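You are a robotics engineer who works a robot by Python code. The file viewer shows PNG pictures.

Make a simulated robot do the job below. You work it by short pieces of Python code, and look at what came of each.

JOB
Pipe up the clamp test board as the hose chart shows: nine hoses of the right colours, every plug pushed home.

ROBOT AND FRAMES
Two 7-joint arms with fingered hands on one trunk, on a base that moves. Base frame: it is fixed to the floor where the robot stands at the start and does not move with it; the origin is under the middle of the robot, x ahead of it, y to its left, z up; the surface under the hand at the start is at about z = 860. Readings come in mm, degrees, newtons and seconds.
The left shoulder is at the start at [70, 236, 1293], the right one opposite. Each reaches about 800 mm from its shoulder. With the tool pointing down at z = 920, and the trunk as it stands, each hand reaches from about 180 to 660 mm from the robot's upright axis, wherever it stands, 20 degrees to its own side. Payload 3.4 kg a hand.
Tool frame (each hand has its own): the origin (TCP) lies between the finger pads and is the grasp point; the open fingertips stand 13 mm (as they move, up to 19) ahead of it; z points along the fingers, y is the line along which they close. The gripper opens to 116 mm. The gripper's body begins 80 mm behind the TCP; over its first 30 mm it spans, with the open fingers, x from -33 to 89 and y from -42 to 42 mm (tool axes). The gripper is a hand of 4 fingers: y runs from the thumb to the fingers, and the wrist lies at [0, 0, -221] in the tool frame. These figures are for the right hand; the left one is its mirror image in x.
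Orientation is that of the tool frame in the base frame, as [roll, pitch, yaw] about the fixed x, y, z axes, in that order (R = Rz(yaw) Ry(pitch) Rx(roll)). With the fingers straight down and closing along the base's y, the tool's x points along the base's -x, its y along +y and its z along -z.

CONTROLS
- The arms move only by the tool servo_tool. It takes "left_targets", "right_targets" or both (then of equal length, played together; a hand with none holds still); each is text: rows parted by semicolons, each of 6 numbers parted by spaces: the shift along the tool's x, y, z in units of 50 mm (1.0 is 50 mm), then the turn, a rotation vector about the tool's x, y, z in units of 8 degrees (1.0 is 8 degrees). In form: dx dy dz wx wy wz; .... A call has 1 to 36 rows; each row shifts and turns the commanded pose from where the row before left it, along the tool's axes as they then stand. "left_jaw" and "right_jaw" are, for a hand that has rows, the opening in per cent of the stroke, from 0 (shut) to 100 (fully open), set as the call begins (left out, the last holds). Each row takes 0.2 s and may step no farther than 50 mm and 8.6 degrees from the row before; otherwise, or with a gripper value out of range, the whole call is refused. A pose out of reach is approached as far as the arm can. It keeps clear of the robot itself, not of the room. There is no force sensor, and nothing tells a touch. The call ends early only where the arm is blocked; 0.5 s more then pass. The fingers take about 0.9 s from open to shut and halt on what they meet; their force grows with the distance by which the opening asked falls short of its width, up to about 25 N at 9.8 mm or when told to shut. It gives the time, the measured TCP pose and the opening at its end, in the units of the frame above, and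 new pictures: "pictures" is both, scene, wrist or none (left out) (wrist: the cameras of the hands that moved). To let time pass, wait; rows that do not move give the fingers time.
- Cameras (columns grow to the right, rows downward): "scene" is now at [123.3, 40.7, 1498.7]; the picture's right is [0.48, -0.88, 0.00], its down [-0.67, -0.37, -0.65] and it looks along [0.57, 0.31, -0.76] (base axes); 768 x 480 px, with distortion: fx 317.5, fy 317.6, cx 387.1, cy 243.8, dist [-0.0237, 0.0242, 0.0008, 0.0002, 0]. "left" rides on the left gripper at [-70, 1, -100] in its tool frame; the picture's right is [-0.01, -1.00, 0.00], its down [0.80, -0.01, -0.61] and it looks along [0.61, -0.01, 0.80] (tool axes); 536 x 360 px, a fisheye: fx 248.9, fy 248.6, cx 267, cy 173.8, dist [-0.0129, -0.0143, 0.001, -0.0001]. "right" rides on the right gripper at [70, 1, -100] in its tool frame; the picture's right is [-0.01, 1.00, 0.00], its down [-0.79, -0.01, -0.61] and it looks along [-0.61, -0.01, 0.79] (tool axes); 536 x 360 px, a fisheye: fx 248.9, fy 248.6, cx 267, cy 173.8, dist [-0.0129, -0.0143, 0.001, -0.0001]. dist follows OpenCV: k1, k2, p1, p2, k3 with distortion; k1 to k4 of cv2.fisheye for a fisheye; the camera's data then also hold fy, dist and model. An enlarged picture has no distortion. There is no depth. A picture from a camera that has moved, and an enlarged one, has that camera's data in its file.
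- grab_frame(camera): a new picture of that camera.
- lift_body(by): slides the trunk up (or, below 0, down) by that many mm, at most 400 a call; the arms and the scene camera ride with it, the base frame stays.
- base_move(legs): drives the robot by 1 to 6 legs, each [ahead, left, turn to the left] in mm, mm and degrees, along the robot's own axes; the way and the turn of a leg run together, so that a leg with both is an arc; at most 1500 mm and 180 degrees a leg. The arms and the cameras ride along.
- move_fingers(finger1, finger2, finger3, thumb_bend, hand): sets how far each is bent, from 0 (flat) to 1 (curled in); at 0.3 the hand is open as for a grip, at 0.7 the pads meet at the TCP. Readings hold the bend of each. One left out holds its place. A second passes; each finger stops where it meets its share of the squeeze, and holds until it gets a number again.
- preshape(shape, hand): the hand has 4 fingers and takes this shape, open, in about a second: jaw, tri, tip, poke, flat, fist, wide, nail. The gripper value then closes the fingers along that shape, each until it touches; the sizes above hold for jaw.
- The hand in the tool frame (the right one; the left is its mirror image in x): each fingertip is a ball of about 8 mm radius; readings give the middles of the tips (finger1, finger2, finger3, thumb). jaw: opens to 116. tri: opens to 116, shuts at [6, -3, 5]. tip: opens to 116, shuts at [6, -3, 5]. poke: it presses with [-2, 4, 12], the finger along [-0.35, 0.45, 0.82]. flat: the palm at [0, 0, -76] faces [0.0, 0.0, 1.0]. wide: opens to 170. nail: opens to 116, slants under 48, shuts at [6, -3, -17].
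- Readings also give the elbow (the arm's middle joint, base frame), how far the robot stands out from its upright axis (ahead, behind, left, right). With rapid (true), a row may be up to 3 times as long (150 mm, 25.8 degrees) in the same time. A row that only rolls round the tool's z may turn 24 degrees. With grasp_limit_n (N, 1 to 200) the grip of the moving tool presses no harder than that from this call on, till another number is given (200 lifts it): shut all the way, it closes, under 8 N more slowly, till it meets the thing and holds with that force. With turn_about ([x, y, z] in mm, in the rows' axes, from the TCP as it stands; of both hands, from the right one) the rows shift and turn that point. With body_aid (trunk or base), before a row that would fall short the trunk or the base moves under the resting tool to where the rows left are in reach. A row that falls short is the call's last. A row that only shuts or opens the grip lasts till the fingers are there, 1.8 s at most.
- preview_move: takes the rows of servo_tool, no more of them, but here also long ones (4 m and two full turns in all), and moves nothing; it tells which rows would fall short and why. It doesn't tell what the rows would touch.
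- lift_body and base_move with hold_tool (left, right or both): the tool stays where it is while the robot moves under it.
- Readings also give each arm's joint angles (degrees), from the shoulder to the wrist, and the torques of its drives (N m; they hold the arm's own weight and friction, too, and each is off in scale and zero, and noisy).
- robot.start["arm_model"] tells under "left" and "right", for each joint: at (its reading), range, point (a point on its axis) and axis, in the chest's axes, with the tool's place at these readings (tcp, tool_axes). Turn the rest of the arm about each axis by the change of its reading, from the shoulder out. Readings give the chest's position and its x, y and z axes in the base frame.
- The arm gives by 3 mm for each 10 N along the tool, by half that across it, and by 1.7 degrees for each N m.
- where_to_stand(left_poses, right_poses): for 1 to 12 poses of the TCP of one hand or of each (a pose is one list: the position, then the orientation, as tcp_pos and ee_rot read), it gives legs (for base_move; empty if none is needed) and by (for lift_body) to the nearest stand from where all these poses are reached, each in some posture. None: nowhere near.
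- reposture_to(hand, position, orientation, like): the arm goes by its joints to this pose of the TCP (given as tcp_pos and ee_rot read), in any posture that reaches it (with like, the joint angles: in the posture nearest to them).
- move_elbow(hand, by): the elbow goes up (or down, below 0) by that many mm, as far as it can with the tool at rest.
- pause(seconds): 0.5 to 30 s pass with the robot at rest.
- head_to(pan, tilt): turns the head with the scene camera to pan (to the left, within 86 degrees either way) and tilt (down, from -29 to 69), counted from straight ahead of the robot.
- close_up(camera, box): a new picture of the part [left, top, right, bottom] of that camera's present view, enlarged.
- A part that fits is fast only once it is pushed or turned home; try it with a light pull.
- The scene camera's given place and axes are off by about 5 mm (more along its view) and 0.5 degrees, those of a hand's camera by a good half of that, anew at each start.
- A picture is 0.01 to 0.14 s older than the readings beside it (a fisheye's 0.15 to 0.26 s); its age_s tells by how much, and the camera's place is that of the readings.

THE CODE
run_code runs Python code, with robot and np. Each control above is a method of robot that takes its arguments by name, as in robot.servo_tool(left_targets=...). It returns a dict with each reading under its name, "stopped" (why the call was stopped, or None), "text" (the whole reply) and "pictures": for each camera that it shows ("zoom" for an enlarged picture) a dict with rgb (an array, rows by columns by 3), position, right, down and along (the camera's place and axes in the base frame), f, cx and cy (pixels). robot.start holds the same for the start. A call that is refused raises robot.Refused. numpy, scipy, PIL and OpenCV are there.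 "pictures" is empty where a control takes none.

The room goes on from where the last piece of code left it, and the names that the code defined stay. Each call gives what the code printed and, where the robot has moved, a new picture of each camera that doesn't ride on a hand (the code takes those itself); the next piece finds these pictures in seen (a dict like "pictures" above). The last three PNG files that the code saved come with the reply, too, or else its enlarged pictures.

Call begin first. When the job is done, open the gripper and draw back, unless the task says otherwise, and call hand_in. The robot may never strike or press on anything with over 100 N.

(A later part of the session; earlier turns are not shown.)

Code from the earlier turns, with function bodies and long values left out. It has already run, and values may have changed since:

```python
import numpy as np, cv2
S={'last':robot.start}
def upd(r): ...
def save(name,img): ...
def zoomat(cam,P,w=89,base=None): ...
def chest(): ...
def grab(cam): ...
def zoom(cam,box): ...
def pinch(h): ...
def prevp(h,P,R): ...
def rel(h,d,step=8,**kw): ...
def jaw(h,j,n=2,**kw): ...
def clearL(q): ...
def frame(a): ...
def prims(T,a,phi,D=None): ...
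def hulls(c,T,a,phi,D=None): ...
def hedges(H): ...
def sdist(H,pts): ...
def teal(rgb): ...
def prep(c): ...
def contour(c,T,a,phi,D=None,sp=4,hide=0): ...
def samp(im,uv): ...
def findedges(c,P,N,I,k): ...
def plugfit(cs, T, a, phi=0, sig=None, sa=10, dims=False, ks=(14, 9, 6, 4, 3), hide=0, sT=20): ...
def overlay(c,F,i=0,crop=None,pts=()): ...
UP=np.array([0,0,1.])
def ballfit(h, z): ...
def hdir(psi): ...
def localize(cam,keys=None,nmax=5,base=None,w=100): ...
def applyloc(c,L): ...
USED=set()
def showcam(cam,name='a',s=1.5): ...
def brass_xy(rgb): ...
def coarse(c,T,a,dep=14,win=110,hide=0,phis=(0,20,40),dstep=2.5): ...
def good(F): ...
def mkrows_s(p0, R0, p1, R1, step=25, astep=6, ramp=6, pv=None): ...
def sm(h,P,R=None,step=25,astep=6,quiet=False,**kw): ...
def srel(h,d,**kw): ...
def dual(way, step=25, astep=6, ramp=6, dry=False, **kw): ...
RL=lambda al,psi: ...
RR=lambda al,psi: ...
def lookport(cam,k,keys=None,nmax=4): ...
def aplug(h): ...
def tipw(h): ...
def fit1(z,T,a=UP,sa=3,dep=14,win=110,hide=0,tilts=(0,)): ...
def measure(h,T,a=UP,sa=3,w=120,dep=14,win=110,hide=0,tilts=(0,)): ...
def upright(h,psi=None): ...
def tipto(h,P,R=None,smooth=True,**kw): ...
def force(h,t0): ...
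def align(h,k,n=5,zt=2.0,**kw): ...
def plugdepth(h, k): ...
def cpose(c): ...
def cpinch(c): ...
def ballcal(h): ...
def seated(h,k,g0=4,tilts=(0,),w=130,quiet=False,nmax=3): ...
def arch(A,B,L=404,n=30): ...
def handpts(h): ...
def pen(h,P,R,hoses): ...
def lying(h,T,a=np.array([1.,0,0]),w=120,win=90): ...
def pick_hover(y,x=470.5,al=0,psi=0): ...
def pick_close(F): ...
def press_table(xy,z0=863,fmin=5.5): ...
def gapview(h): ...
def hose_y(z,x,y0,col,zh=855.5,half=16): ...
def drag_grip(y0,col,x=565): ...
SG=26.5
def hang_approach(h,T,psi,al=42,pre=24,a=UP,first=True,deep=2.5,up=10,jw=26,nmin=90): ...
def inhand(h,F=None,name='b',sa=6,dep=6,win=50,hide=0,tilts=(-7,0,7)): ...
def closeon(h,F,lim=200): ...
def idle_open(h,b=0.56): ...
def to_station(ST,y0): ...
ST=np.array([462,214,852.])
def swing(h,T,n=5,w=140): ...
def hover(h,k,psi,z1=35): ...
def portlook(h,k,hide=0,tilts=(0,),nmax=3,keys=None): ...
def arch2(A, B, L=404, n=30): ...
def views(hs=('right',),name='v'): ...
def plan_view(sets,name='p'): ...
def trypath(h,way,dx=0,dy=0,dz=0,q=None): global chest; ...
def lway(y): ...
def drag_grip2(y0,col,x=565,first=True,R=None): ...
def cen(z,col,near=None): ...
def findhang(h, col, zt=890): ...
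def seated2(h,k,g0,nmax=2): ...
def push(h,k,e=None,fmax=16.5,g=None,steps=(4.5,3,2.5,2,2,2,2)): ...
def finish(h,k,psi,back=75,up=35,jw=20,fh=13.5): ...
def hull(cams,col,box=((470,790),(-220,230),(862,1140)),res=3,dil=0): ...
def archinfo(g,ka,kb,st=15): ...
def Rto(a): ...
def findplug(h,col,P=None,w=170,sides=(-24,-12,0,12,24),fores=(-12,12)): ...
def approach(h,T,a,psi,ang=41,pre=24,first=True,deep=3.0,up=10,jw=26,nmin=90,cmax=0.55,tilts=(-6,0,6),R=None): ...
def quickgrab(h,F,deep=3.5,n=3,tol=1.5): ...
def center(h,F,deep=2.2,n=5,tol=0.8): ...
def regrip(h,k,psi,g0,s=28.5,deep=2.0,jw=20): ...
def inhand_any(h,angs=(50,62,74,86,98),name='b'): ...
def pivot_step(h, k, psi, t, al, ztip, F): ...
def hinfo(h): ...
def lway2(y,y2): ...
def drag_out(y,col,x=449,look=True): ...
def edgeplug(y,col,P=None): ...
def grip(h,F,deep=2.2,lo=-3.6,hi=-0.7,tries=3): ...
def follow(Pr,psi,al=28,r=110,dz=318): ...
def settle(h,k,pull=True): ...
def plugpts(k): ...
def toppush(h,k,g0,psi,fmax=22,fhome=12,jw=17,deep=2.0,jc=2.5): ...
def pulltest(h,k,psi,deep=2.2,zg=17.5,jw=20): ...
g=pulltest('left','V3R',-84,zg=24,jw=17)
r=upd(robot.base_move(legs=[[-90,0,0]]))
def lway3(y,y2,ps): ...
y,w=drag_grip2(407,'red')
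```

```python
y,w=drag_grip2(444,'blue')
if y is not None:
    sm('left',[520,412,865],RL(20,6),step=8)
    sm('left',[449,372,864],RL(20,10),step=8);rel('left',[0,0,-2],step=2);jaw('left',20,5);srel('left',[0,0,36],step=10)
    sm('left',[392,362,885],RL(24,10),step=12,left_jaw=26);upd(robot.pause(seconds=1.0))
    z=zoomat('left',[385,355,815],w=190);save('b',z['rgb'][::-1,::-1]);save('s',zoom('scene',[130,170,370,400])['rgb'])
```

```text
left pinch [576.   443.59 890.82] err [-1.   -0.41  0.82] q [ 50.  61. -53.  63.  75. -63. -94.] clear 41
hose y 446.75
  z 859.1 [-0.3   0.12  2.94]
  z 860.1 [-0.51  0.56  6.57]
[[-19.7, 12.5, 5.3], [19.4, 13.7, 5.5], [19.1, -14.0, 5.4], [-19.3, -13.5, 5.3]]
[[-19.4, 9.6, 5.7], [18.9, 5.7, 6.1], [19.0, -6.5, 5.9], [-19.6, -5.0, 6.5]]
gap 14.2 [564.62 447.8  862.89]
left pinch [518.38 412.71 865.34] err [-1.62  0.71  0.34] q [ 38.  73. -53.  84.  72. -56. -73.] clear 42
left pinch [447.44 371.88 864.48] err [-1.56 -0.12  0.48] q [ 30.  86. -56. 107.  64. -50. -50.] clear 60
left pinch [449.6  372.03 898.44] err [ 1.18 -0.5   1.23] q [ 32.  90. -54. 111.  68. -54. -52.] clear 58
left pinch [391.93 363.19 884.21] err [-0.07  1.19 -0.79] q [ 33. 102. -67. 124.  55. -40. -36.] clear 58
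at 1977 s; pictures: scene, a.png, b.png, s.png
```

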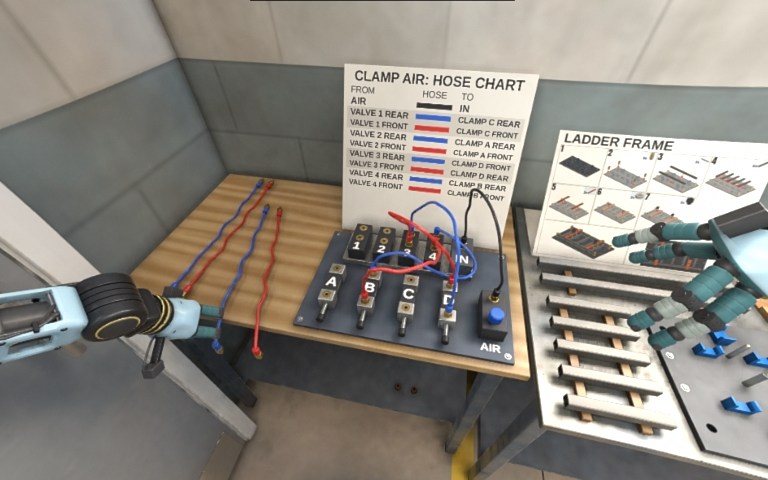

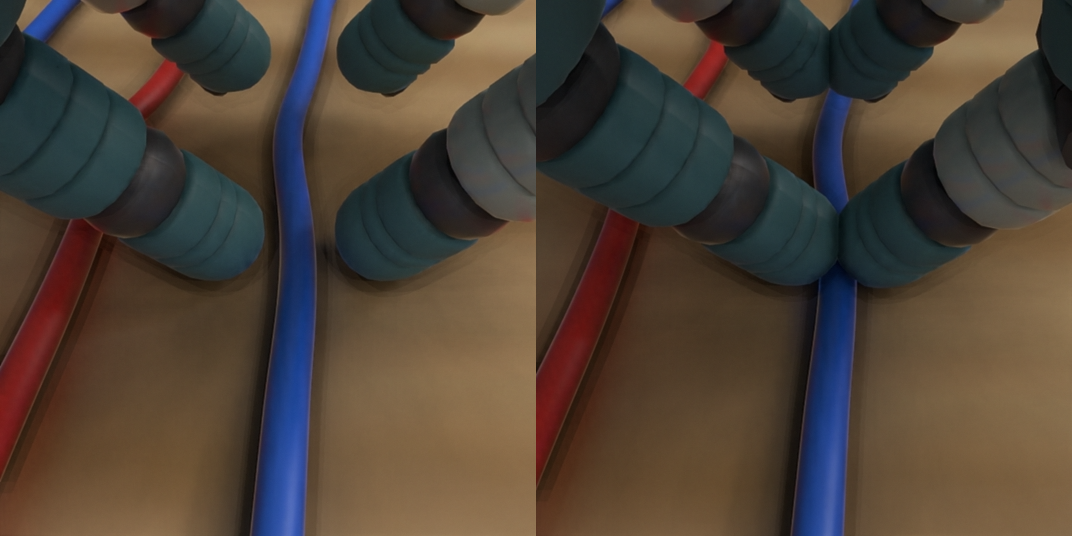

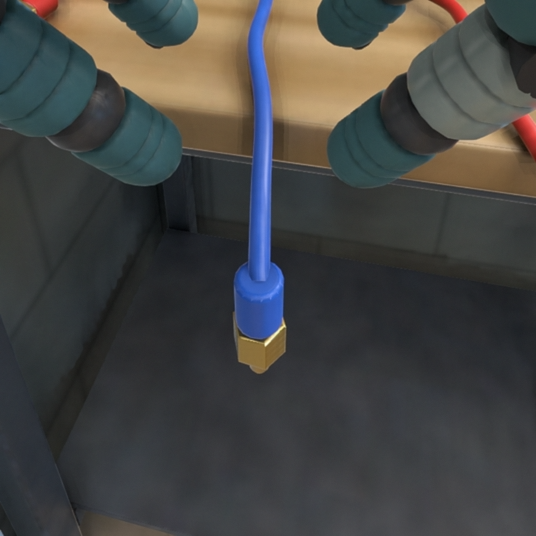

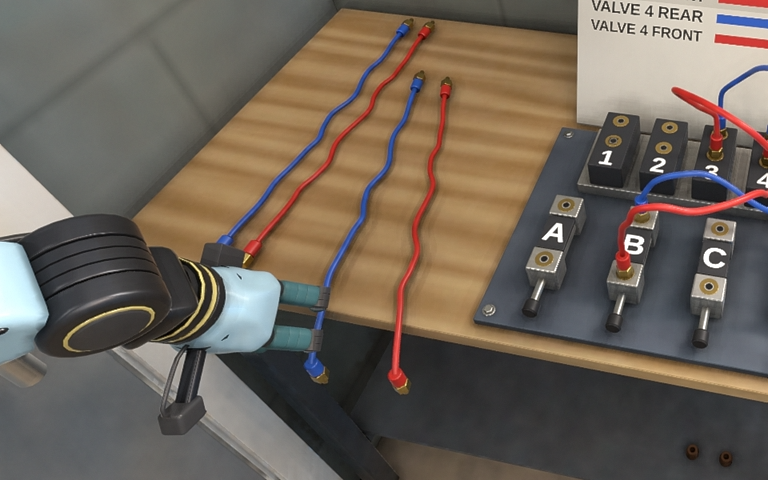

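```python
def getplug_edge(P,psi,al=40,deep=2.1):
    z,F=measure('left',np.array(P,float),UP,w=130,dep=18,win=150);print(F['T'],F['a'],F['cost'],F['ne']);T=F['T']
    sm('left',T+[0,0,62]-26*hdir(psi),RL(al-4,psi),step=12,left_jaw=24)
    sm('left',T+[0,0,SG+4]-16*hdir(psi),RL(al,psi),step=8);upd(robot.pause(seconds=0.6))
    z,F=measure('left',T,UP,w=110,sa=5,dep=12);print(F['T'],F['a'],F['cost'],F['ne'])
    if F['cost']>0.55: save('a',overlay(z,F));return False,F
    return grip('left',F,deep=deep,lo=-3.6,hi=-0.7)
ok,F=getplug_edge([394,362,795],10);print(ok,np.round(S['last']['left_joint angles']))
```

```text
[398.33 359.53 797.65] [-0.01  0.    1.  ] 0.11703308065620992 88
left pinch [372.84 355.02 859.5 ] err [ 0.11  0.01 -0.15] q [ 35. 103. -83. 130.  12. -32.  -1.] clear 58
left pinch [381.97 355.03 827.51] err [-0.6  -1.72 -0.64] q [ 36.  97. -90. 124.  -7. -34.  14.] clear 56
[397.64 358.54 795.91] [-0.04 -0.01  1.  ] 0.2500241364791304 189
ahead,left,up [14.48  4.58 -6.01] side 0.1 [397.61 358.53 795.91] cost 0.24 169
ahead,left,up [-0.93  0.03 -1.14] side 0.3 [398.74 360.05 795.33] cost 0.17 195
ahead,left,up [-1.59  0.1  -0.51] side 0.3 [398.96 360.6  794.47] cost 0.17 196
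ahead,left,up [-2.6  -0.04 -0.  ] side 0.2 [400.29 359.73 794.88] cost 0.17 194
ahead,left,up [-2.01 -0.45 -0.14] side 0.4 [398.08 360.51 795.63] cost 0.19 197
left in hand: angle 49.4 side 1.7 s 30.5 out 3.5 lat -1.0 cost 0.52 142
left in hand: angle 47.3 side 3.0 s 27.3 out -3.2 lat -0.1 cost 0.16 145
True [ 36.  94. -88. 120.  -4. -32.  11.]
at 1993 s; pictures: scene, a.png, b.png
```

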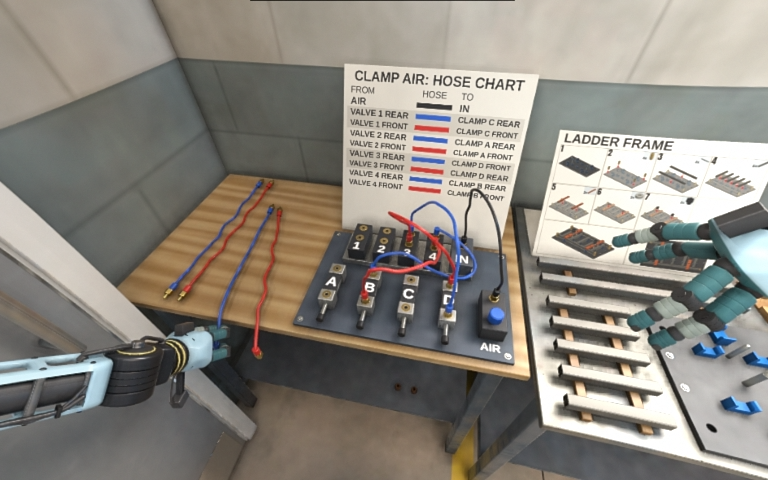

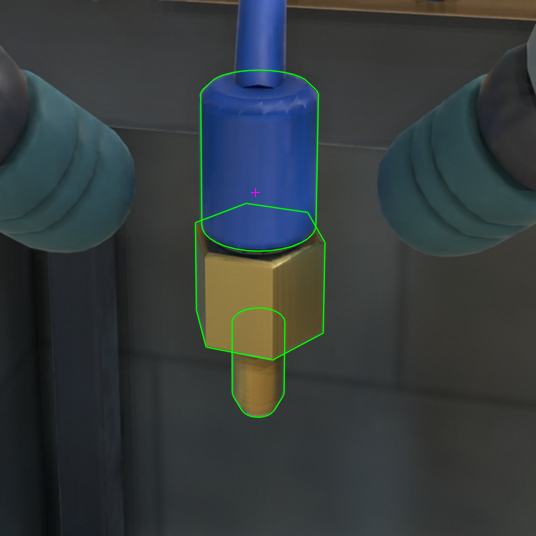

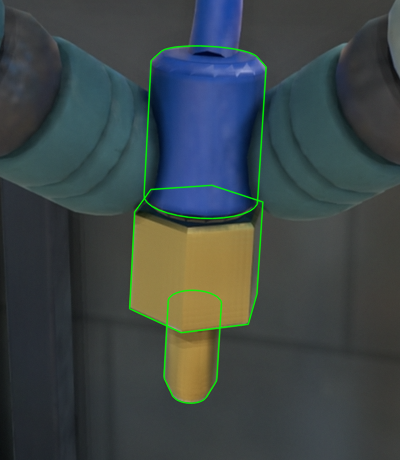

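```python
idle_open('left');upd(robot.pause(seconds=0.5));z,F=inhand('left',name=None)
dual([([402,362,885],RL(38,8),None,None),([485,375,1000],RL(35,0),None,None),([570,385,1160],RL(35,-10),None,None),([590,380,1290],RL(35,-15),None,None),([590,375,1330],RL(36,-18),None,None)],step=15)
sm('left',[458,205,1326],RL(36,-30),step=10)
sm('right',[440,-100,1060],RR(38,48),step=25,right_jaw=30)
sm('right',ST+[0,0,85]-62*hdir(48),RR(38,48),step=20);upd(robot.pause(seconds=1.0))
z,F=inhand('left')
z,F=findplug('right','blue',P=np.r_[485,205,920],sides=(-12,0,12));save('a',overlay(z,F));views(('right','left'))
```

```text
left in hand: angle 46.9 side 2.3 s 27.3 out -3.0 lat 0.1 cost 0.13 143
max span 751 rows 43
L [ 586.88  373.53 1331.35] [-3.12 -1.47  1.35] [ 100.   47.  -35.   55.   65. -109. -107.] clear 81 
R [ 441.57 -326.08 1118.07] [ 0.2 -0.1  0. ] [ 88.  82. -74. 113. -58.  79.  42.]
left pinch [ 457.35  205.27 1327.73] err [-0.65  0.27  1.73] q [  99.   61.  -42.  103.   99. -108.  -73.] clear 61
right pinch [ 439.29 -100.86 1059.54] err [-0.71 -0.86 -0.46] q [  86.   49.  -83.  132. -113.   64.  129.] 
right pinch [421.62 166.91 938.18] err [ 1.11 -1.02  1.18] q [  74.  -10.  -96.   85. -137.   62.  148.] 
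left in hand: angle 49.0 side 1.2 s 27.9 out -3.0 lat -0.6 cost 0.23 144
plug [468.44 191.46 894.59] [ 0.02 -0.01  1.  ] 0.08 86
at 2022 s; pictures: scene, b.png, a.png, v.png
```

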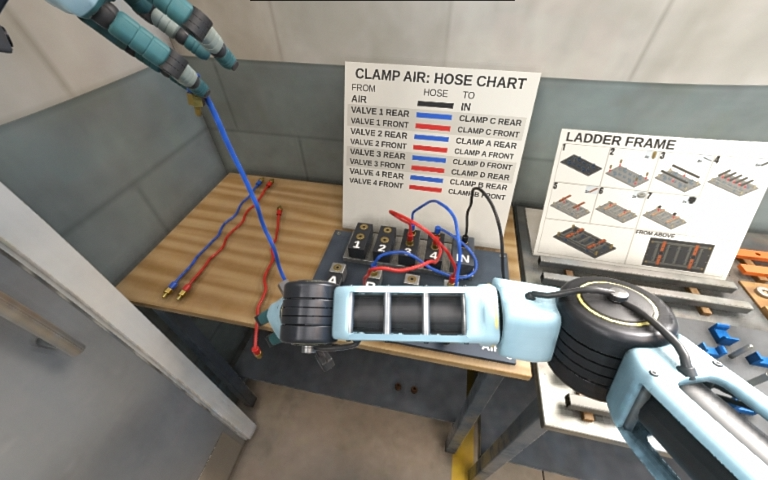

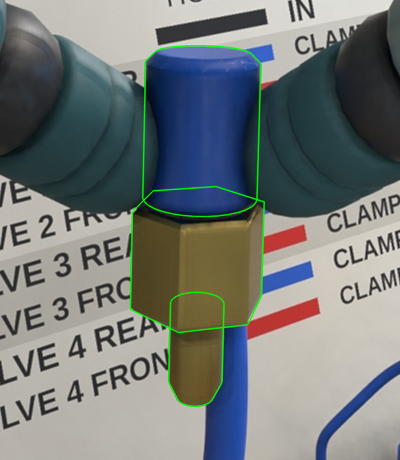

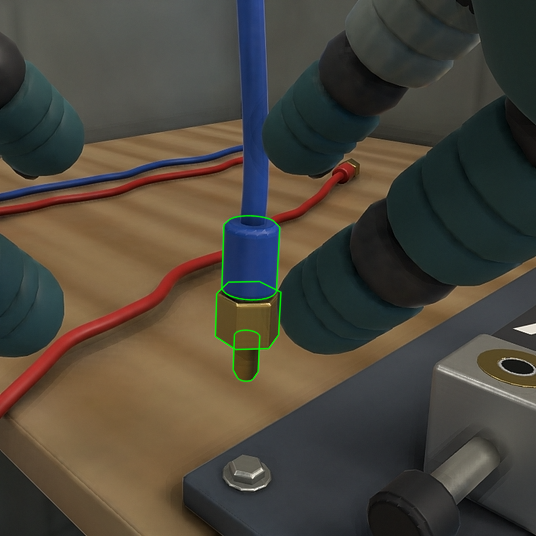

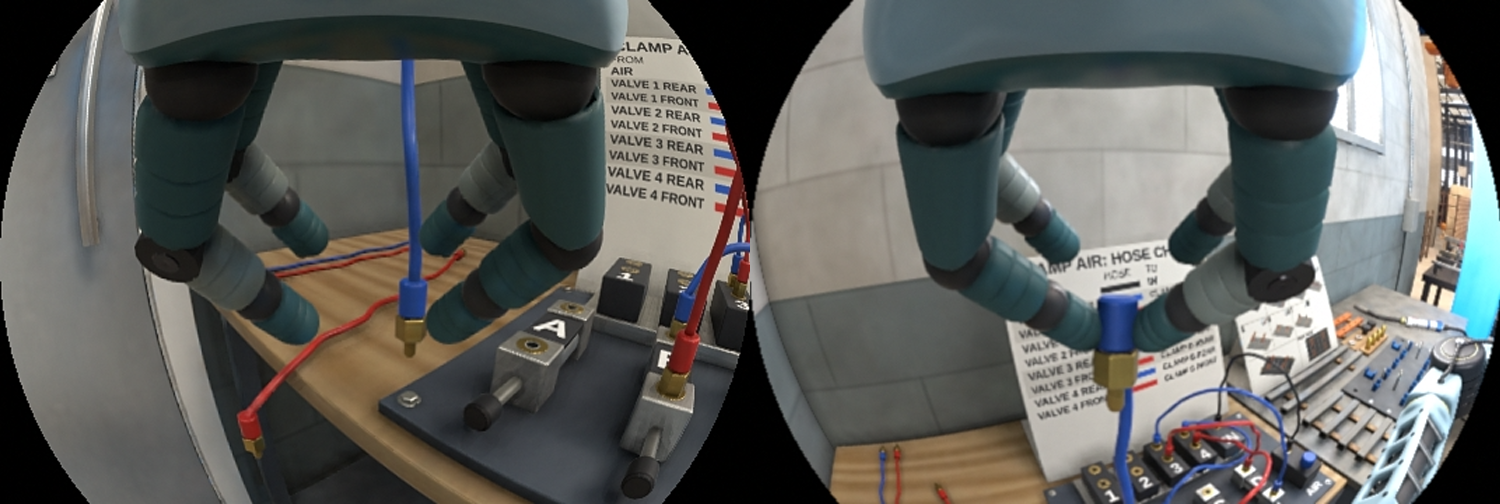

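```python
def getplug_station(F,deep=1.9):
    m,amp=swing('right',F['T'],n=3);print(m,amp)
    if amp.max()>2.2: upd(robot.pause(seconds=8));m,amp=swing('right',m,n=3);print(m,amp)
    sm('right',m+UP*SG-16*hdir(48)+[0,0,3],RR(39,48),step=12,right_jaw=24);upd(robot.pause(seconds=0.5))
    z,F=measure('right',m,UP,w=110,sa=5,dep=10)
    ok,F=grip('right',F,deep=deep,lo=-3.8,hi=-0.8,tries=3);print(ok)
    if ok: idle_open('right')
    return ok,F
ok,F=getplug_station(F)
cp,cR=chest()
for dx in (45,90):
    for psi in (10,20,30): print(dx,psi,end='');trypath('right',[([595,145,912],RR(40,psi))],dx)
```

```text
2021.9 [468.36 191.43 894.75] 0.07 107
  2022.6 [468.3  191.34 894.78] 0.05 105
  2023.7 [468.36 191.36 894.78] 0.05 105
[468.33 191.38 894.76] [0.03 0.04 0.01]
right pinch [456.23 182.48 924.07] err [-1.4   2.99 -0.19] q [  72.  -13.  -96.   74. -136.   56.  142.] 
ahead,left,up [16.65 -2.33 -2.32] side -1.0 [469.41 190.2  894.41] cost 0.17 177
ahead,left,up [-1.56 -0.28  0.26] side -1.1 [469.9  192.4  894.43] cost 0.12 201
right in hand: angle 38.1 side 1.0 s 25.3 out -2.4 lat 1.1 cost 0.13 159
True
45 10   [595 145 912] [  67.  -22.  -90.   51. -151.   66.  164.] 11.2  [ 354. -176. 1140.]
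45 20   [595 145 912] [  71.  -22.  -95.   50. -142.   60.  157.] 0.0  [ 360. -177. 1154.]
45 30   [595 145 912] [  71.  -17.  -95.   55. -138.   54.  147.] 0.0  [ 370. -199. 1152.]
90 10   [595 145 912] [  64.  -22.  -90.   58. -154.   74.  168.] 2.7  [ 394. -176. 1130.]
90 20   [595 145 912] [  70.  -18.  -96.   64. -146.   67.  165.] 0.0  [ 411. -194. 1147.]
90 30   [595 145 912] [  71.  -13.  -96.   68. -144.   61.  156.] 0.0  [ 419. -215. 1146.]
at 2033 s; pictures: scene, a.png, b.png
```

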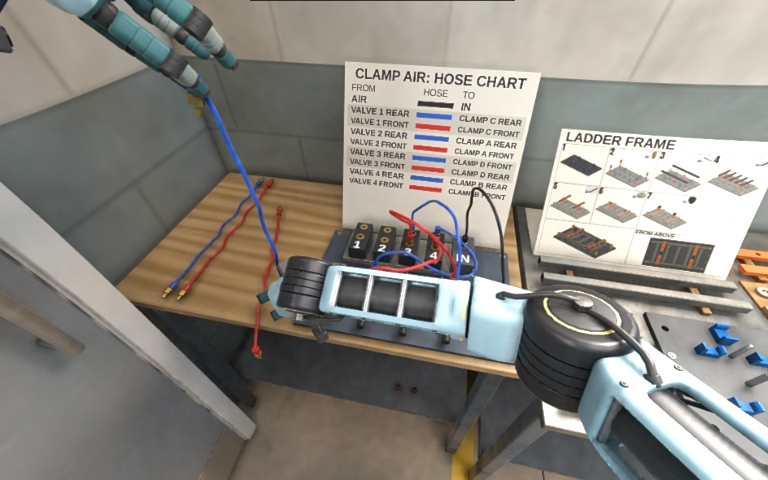

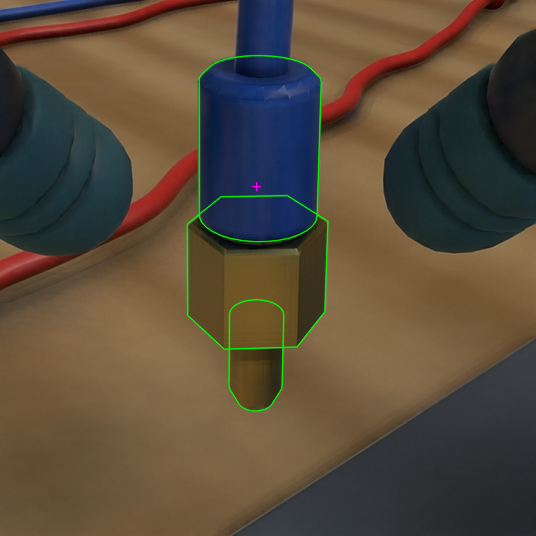

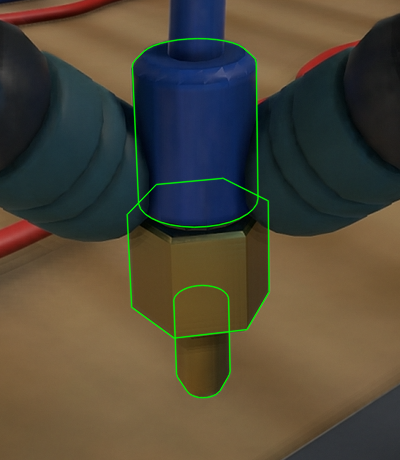

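```python
WL=[([465,190,1335],RL(38,-38)),([520,135,1310],RL(42,-50))];WR=[([472,188,965],RR(39,42)),([495,150,965],RR(39,24))]
trypath('left',WL[1:]);trypath('left',[(np.array(WL[1][0])+[90,0,0],WL[1][1])],90)
dual([(WL[i][0],WL[i][1],WR[i][0],WR[i][1]) for i in range(2)],step=10)
r=upd(robot.base_move(legs=[[90,0,0]]));print(r['chest position'],pinch('left'),pinch('right'),clearL(r['left_joint angles']))
dual([([615,140,1285],RL(42,-50),[595,145,955],RR(39,21))],step=8)
ok,e,F=hover('right','AR',21,z1=25);print(ok,e,np.round(S['last']['right_joint angles']),hinfo('right'));showcam('right','r')
```

```text
[ 520  135 1310] [ 92.  51. -44.  94.  99. -96. -92.] 0.0 68 [ 272.  367. 1264.]
   [ 610  135 1310] [ 92.  51. -44.  94.  99. -96. -92.] 0.0 70 [ 362.  367. 1264.]
max span 405 rows 18
L [ 518.7   133.6  1308.85] [-1.3  -1.4  -1.15] [ 92.  51. -43.  96.  99. -96. -91.] clear 68 
R [495.71 150.15 966.09] [0.71 0.15 1.09] [  76.  -15.  -92.   72. -139.   71.  160.]
[109.4, -67.0, 1233.8] [ 607.61  135.01 1310.46] [584.84 151.05 964.87] 69.28502536857599
max span 347 rows 11
L [ 615.3   139.2  1284.35] [ 0.3  -0.8  -0.65] [ 88.  54. -43.  98.  99. -93. -93.] clear 60 
R [596.49 144.06 955.06] [ 1.49 -0.94  0.06] [  76.  -16.  -93.   69. -141.   72.  162.]
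right pinch [595.48 145.33 947.68] err [-1.97  0.86  1.26] q [  74.  -16.  -93.   69. -140.   70.  162.] 
right in hand: angle 37.7 side -0.3 s 25.5 out -1.6 lat 0.7 cost 0.21 151
right pinch [599.22 144.64 928.32] err [ 2.65  0.05 -0.28] q [  73.  -18.  -94.   65. -141.   69.  162.] 
tip-port [ 2.78 -0.2   5.42] axis [-0.01 -0.    1.  ] cost 0.26 129 ['AR', 'V2F'] res 0.00
tip-port [ 1.07 -0.4   1.16] axis [-0.01 -0.    1.  ] cost 0.23 131 ['AR'] res 0.00
tip-port [-1.35 -0.04  2.69] axis [-0.01 -0.    1.  ] cost 0.24 129 ['AR'] res 0.00
tip-port [-0.16  0.11  1.58] axis [-0.01 -0.    1.  ] cost 0.20 129 ['AR'] res 0.00
True [-0.16  0.11  1.58] [  72.  -18.  -95.   65. -142.   69.  162.] angle 37.0 s 25.3 out -2.2 lat 0.8
at 2062 s; pictures: scene, a.png, r.png
```

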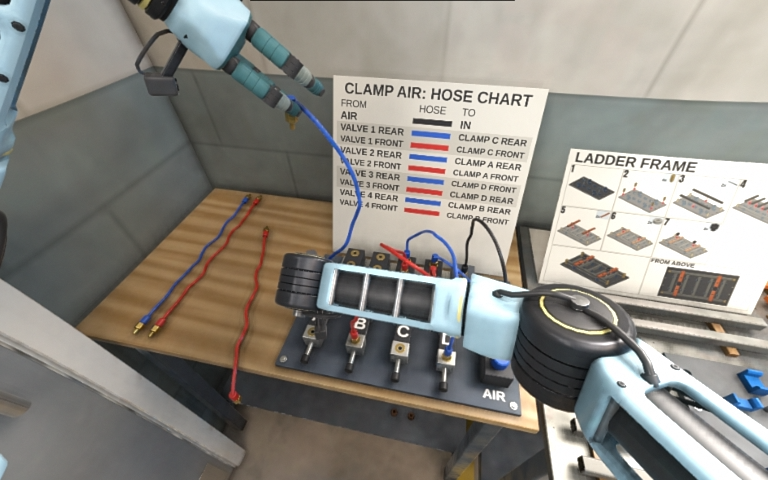

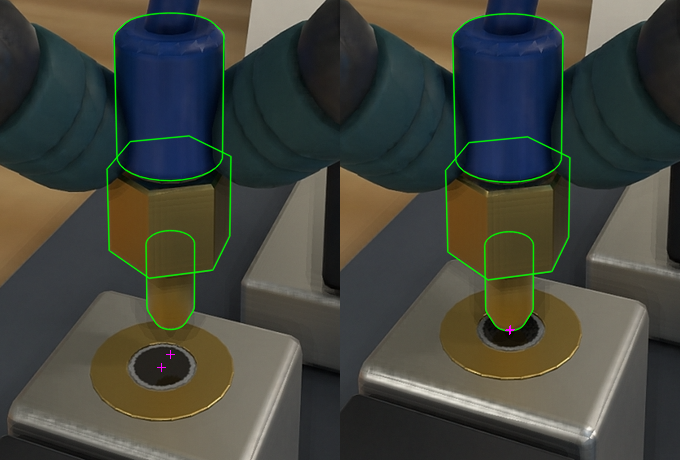

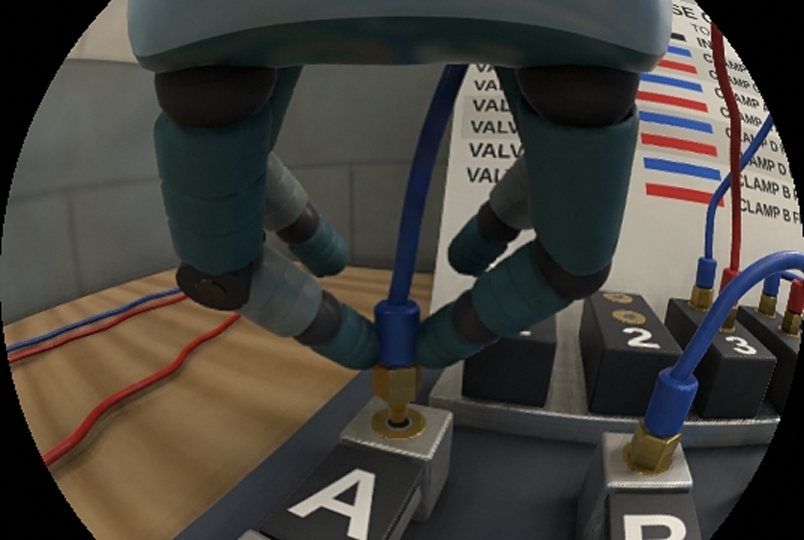

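```python
home,f,g=push('right','AR',e);print(home,f,g)
if home and finish('right','AR',21,back=0,jw=22):
    srel('right',-85*hdir(10)+[0,0,50],step=10);showcam('right','r')
```

```text
down 6.6 gap 8.3 s 25.5 foot [-0.86 -0.31] axis [-0.02 -0.  ] pinch [ 1.26 -0.2 ] force [-0.16 -0.32  3.48] cost 0.22 99
down 4.5 gap 5.1 s 25.1 foot [-1.08  0.35] axis [-0.05 -0.01] pinch [0.72 0.38] force [0.31 0.35 6.62] cost 0.25 100
down 3.0 gap 4.2 s 24.9 foot [-1.16 -0.48] axis [-0.06 -0.01] pinch [ 0.66 -0.25] force [0.67 0.88 9.46] cost 0.18 100
down 2.5 gap 1.5 s 25.3 foot [-1.61 -0.16] axis [-0.03  0.  ] pinch [0.7  0.09] force [0.33 0.24 7.96] cost 0.19 100
down 2.0 gap -1.7 s 25.5 foot [-2.66  0.72] axis [-0.03  0.  ] pinch [-0.38  0.89] force [-0.1  -0.6   9.24] cost 0.20 101
True [-0.1  -0.6   9.24] -1.7179256236610172
  press 9.9 pinch z 12.5 gap -1.8
  press 14.0 pinch z 12.5 gap -0.6
pressed 14.0
AR gap -0.7 foot [-2.05 -0.43  0.57] axis [ 0.01 -0.01  1.  ] cost 0.12 99 [] pinch [ 0.98  0.2  14.45]
pull -2.9
held True
AR gap 0.1 foot [-0.79  0.34  0.51] axis [ 0.01 -0.01  1.  ] cost 0.22 156 [] pinch [ 3.    1.09 14.91]
right pinch [512.71 129.91 963.04] err [-1.7  -1.52  1.4 ] q [  75.  -13.  -94.   88. -142.   84.  173.]
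at 2086 s; pictures: scene, a.png, b.png, r.png
```

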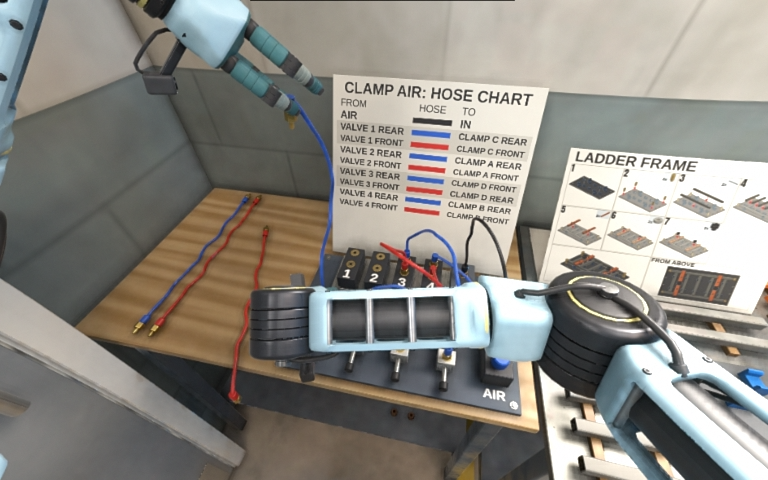

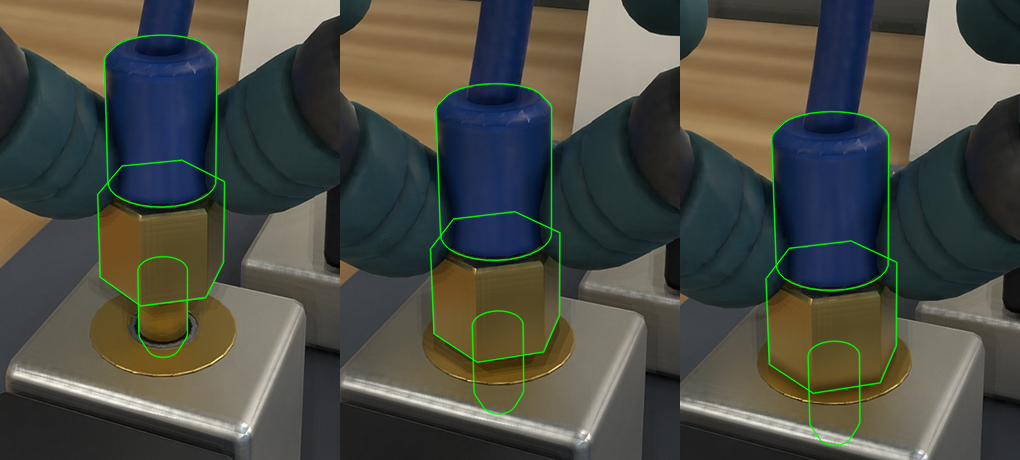

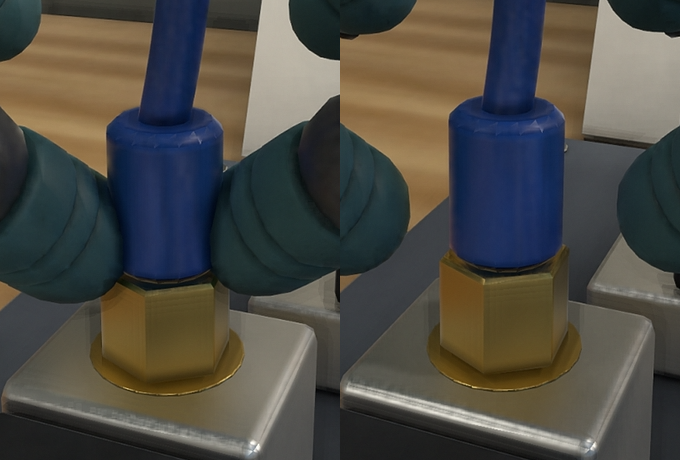

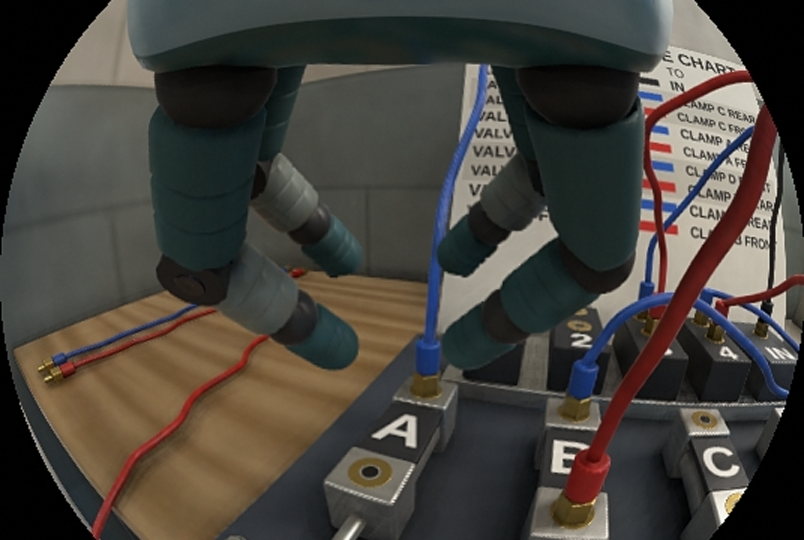

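```python
dual([(None,None,[490,135,1040],RR(39,30)),(None,None,[490,110,1130],RR(38,45)),(None,None,[500,-120,1150],RR(36,62)),(None,None,[530,-328,1125],RR(35,80))],step=22)
jaw('right',100,3)
cp,cR=chest();way=[([690,200,1210],RL(44,-65)),([745,220,1080],RL(46,-78)),([735,130,1010],RL(47,-82))]
trypath('left',way+[([719,52,928],RL(48,-82))])
dual([(P,R,None,None) for P,R in way[:2]],step=12);upd(robot.pause(seconds=0.5));views(('right','left'))
```

```text
max span 502 rows 34
L [ 615.29  138.22 1284.17] [ 0.5  -2.27  0.52] [ 87.  54. -42.  98.  99. -93. -93.] clear 61 
R [ 532.64 -328.11 1122.99] [ 2.64 -0.11 -2.01] [ 56.  78. -38. 113. -64.  85.  45.]
   [ 690  200 1210] [  80.   49.  -43.   71.  101.  -93. -131.] 0.0 81 [ 370.  358. 1225.]
   [ 745  220 1080] [  79.   31.  -42.   30.   94.  -96. -171.] 0.3 162 [ 418.  291. 1212.]
   [ 735  130 1010] [  65.   30.  -42.   47.   96.  -86. -165.] 0.0 164 [ 408.  284. 1153.]
   [719  52 928] [  54.   25.  -44.   54.   93.  -74. -163.] 0.0 181 [ 396.  262. 1106.]
max span 589 rows 28
L [ 745.78  223.11 1079.62] [ 0.78  3.11 -0.38] [  78.   34.  -45.   34.   98.  -95. -169.] clear 152 
R [ 531.54 -328.41 1122.89] [-1.2 -0.8 -0.5] [ 56.  78. -38. 113. -63.  85.  45.]
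at 2102 s; pictures: scene, v.png
```

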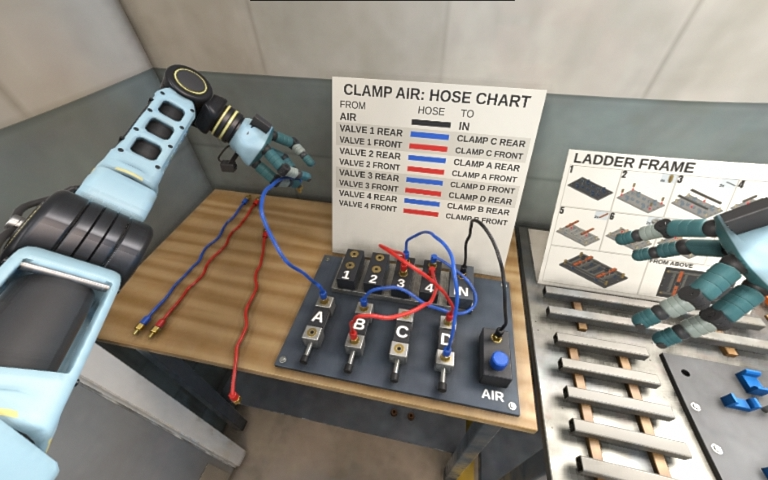

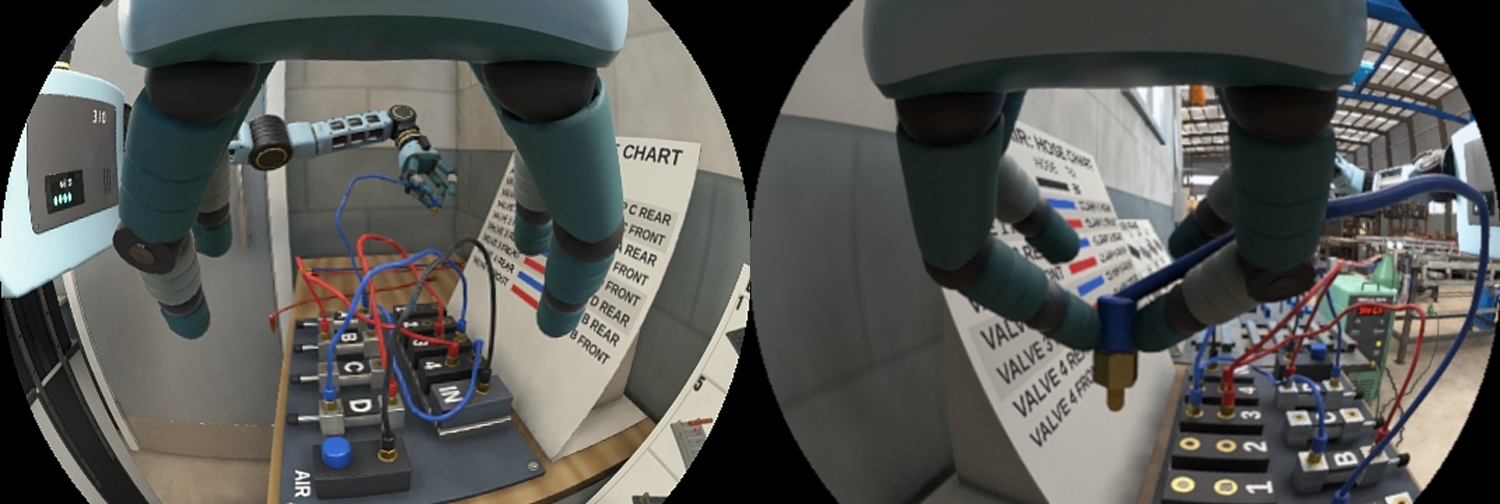

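```python
sm('left',[735,130,1010],RL(47,-80),step=12)
sm('left',[724,65,985],RL(47,-80),step=10)
ok,e,F=hover('left','V2R',-80,z1=30);print(ok,e,np.round(S['last']['left_joint angles']),hinfo('left'));views(('right','left'))
```

```text
left pinch [ 734.12  128.02 1010.55] err [-0.88 -1.98  0.55] q [  65.   34.  -47.   53.  101.  -82. -161.] clear 147
left pinch [724.56  64.71 984.85] err [ 0.56 -0.29 -0.15] q [  60.   31.  -48.   62.   97.  -75. -154.] clear 159
left pinch [719.48  49.95 970.74] err [0.09 1.05 0.86] q [  58.   30.  -48.   62.   98.  -73. -155.] clear 162
left in hand: angle 49.4 side 0.9 s 27.6 out -2.0 lat -1.1 cost 0.29 155
left pinch [720.27  49.85 947.84] err [1.58 0.03 1.19] q [  57.   30.  -50.   60.  100.  -71. -158.] clear 162
tip-port [ 0.22 -3.27  6.8 ] axis [ 0.   -0.01  1.  ] cost 0.30 137 ['V2R', 'CR'] res 0.01
tip-port [-0.79  0.26  1.69] axis [-0.  0.  1.] cost 0.28 136 ['V2R', 'CR'] res 0.00
tip-port [0.5  0.28 1.84] axis [ 0. -0.  1.] cost 0.27 136 ['V2R', 'CR'] res 0.00
True [0.5  0.28 1.84] [  56.   30.  -50.   59.  100.  -71. -159.] angle 49.4 s 28.7 out -0.9 lat -1.2
at 2117 s; pictures: scene, a.png, v.png
```

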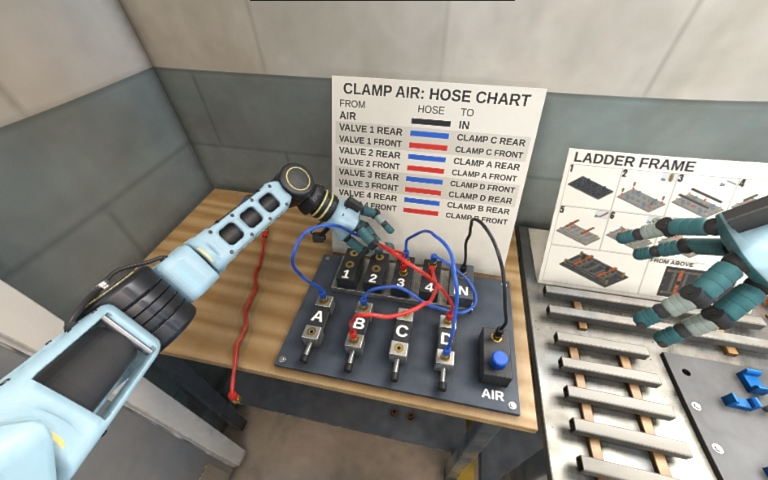

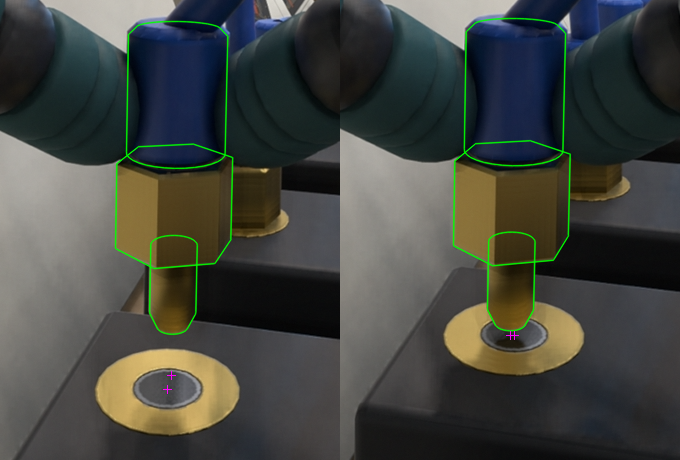

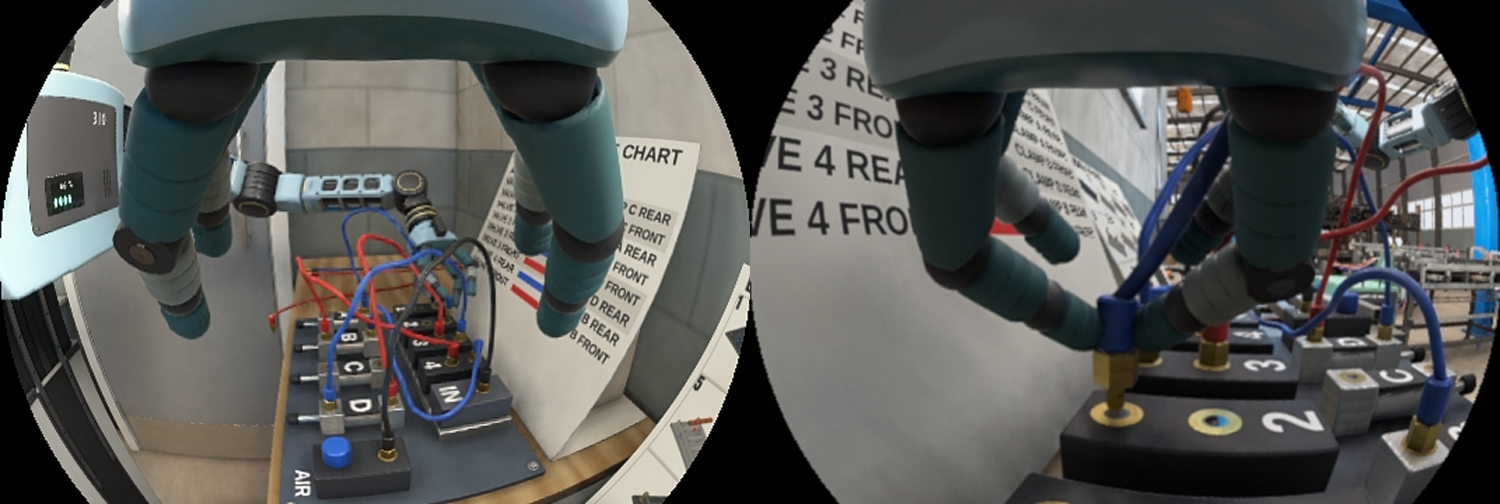

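```python
home,f,g=push('left','V2R',e);print(home,f,g)
```

```text
down 6.8 gap 8.3 s 28.4 foot [ 0.12 -0.55] axis [ 0.02 -0.03] pinch [-0.67 -1.18] force [-0.66 -0.04  3.44] cost 0.38 99
down 4.5 gap 6.0 s 28.0 foot [ 0.17 -0.94] axis [ 0. -0.] pinch [-0.85 -1.11] force [-0.79  0.15  6.1 ] cost 0.28 100
down 3.0 gap 5.0 s 27.4 foot [ 0.06 -1.01] axis [-0.    0.01] pinch [-0.74 -1.22] force [-0.76  0.24  9.37] cost 0.31 102
down 2.5 gap 2.3 s 27.1 foot [ 0.03 -0.57] axis [-0.01  0.01] pinch [-1.28 -1.1 ] force [-0.15 -0.59  9.24] cost 0.33 100
down 2.0 gap -0.7 s 27.8 foot [ 0.33 -1.39] axis [-0.02  0.03] pinch [-1.12 -1.36] force [-0.59  0.97  9.89] cost 0.41 109
True [-0.59  0.97  9.89] -0.7381338765483179
at 2124 s; pictures: scene, a.png
```

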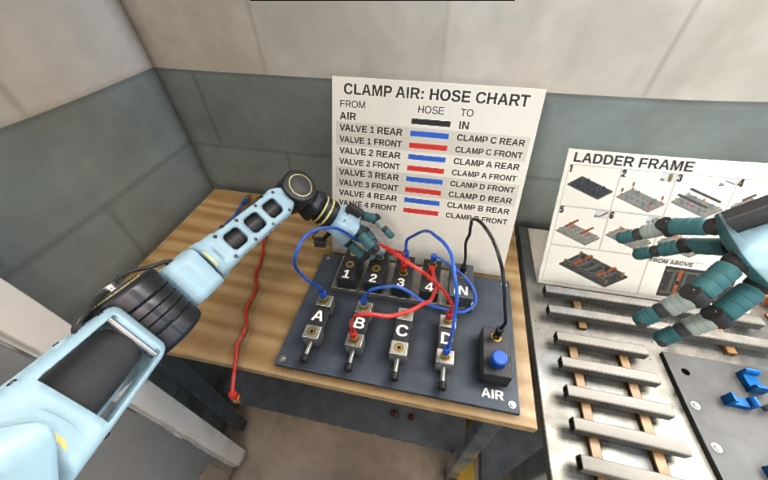

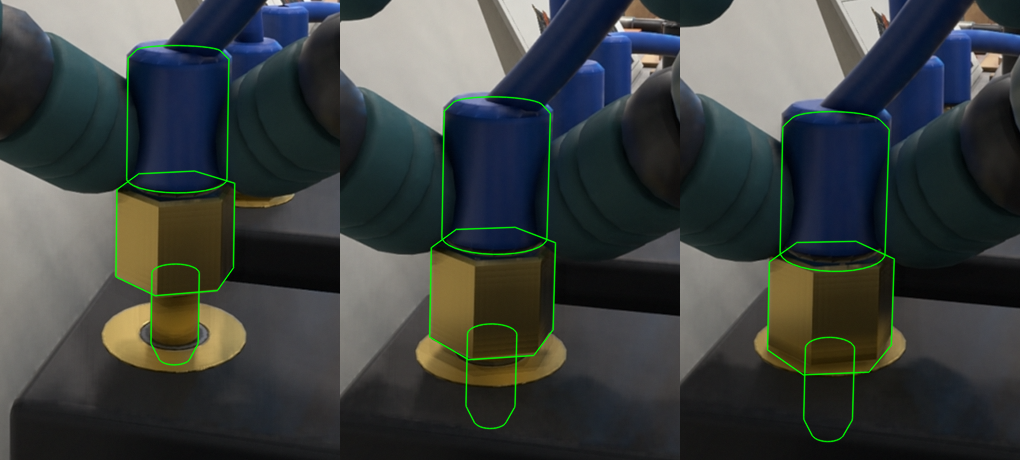

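```python
if finish('left','V2R',-80,back=0,jw=24):
    srel('left',[5,45,25],step=8);upd(robot.pause(seconds=0.5));views(('right','left'));save('s',zoom('scene',[260,190,500,340])['rgb'])
```

```text
press 12.9 pinch z 15.9 gap -0.7
  press 14.9 pinch z 15.7 gap -2.1
pressed 14.9
V2R gap 0.2 foot [ 0.26 -0.69 -0.11] axis [ 0.02 -0.01  1.  ] cost 0.39 103 ['V2R', 'CR'] pinch [-0.46 -1.66 17.95]
pull -6.3
held True
V2R gap 0.4 foot [ 1.21 -0.21  0.24] axis [-0.01  0.12  0.99] cost 0.34 149 ['CR'] pinch [ 0.44 -0.37 17.29]
left pinch [725.47  98.35 952.44] err [ 0.79  0.2  -0.6 ] q [  57.   32.  -47.   55.  101.  -76. -163.] clear 151
at 2134 s; pictures: scene, b.png, v.png, s.png
```

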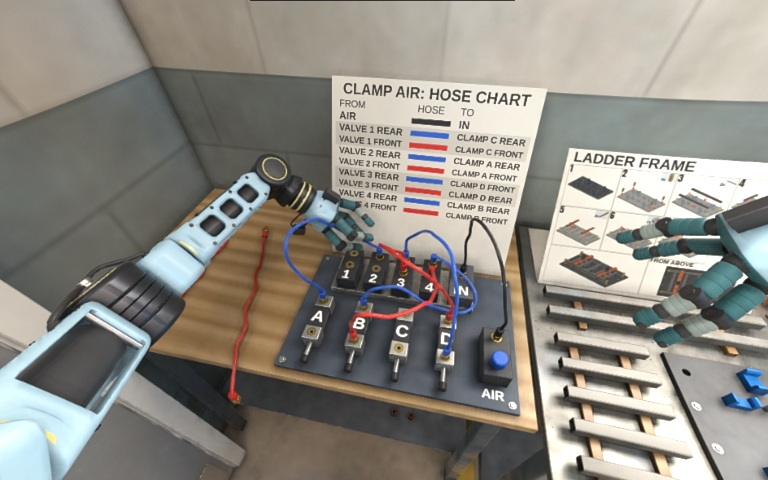

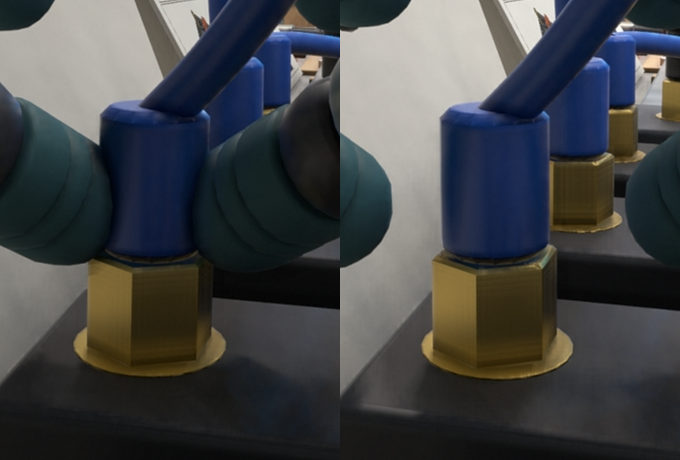

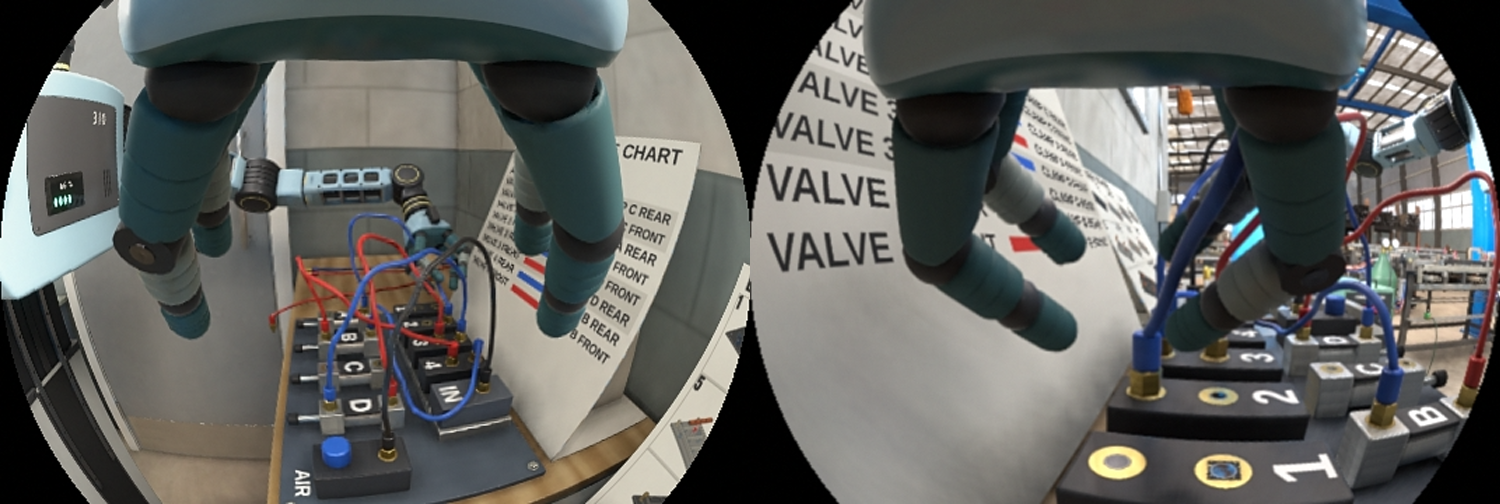

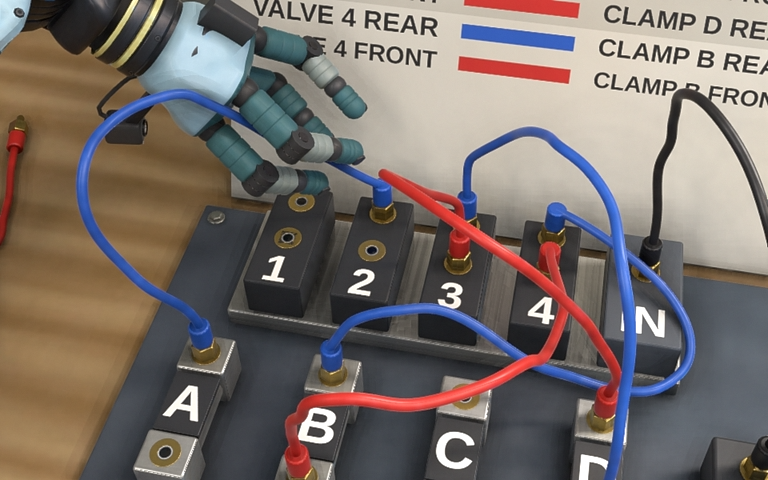

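```python
sm('left',[732,160,950],RL(47,-76),step=6);upd(robot.pause(seconds=0.5));c1=zoom('scene',[230,170,470,320]);l1=grab('left')
sm('left',[735,205,945],RL(47,-72),step=5);upd(robot.pause(seconds=0.5));c2=zoom('scene',[230,170,470,320]);l2=grab('left')
save('a',np.hstack([c1['rgb'],c2['rgb']]));save('b',cv2.resize(np.hstack([l1['rgb'][::-1,::-1],l2['rgb'][::-1,::-1]]),None,fx=1.4,fy=1.4))
```

```text
left pinch [731.34 158.99 950.49] err [-0.66 -1.01  0.49] q [  58.   36.  -45.   51.  100.  -78. -166.] clear 134
left pinch [734.51 205.96 945.2 ] err [-0.49  0.96  0.2 ] q [  58.   39.  -45.   48.  103.  -77. -169.] clear 119
at 2142 s; pictures: scene, a.png, b.png
```

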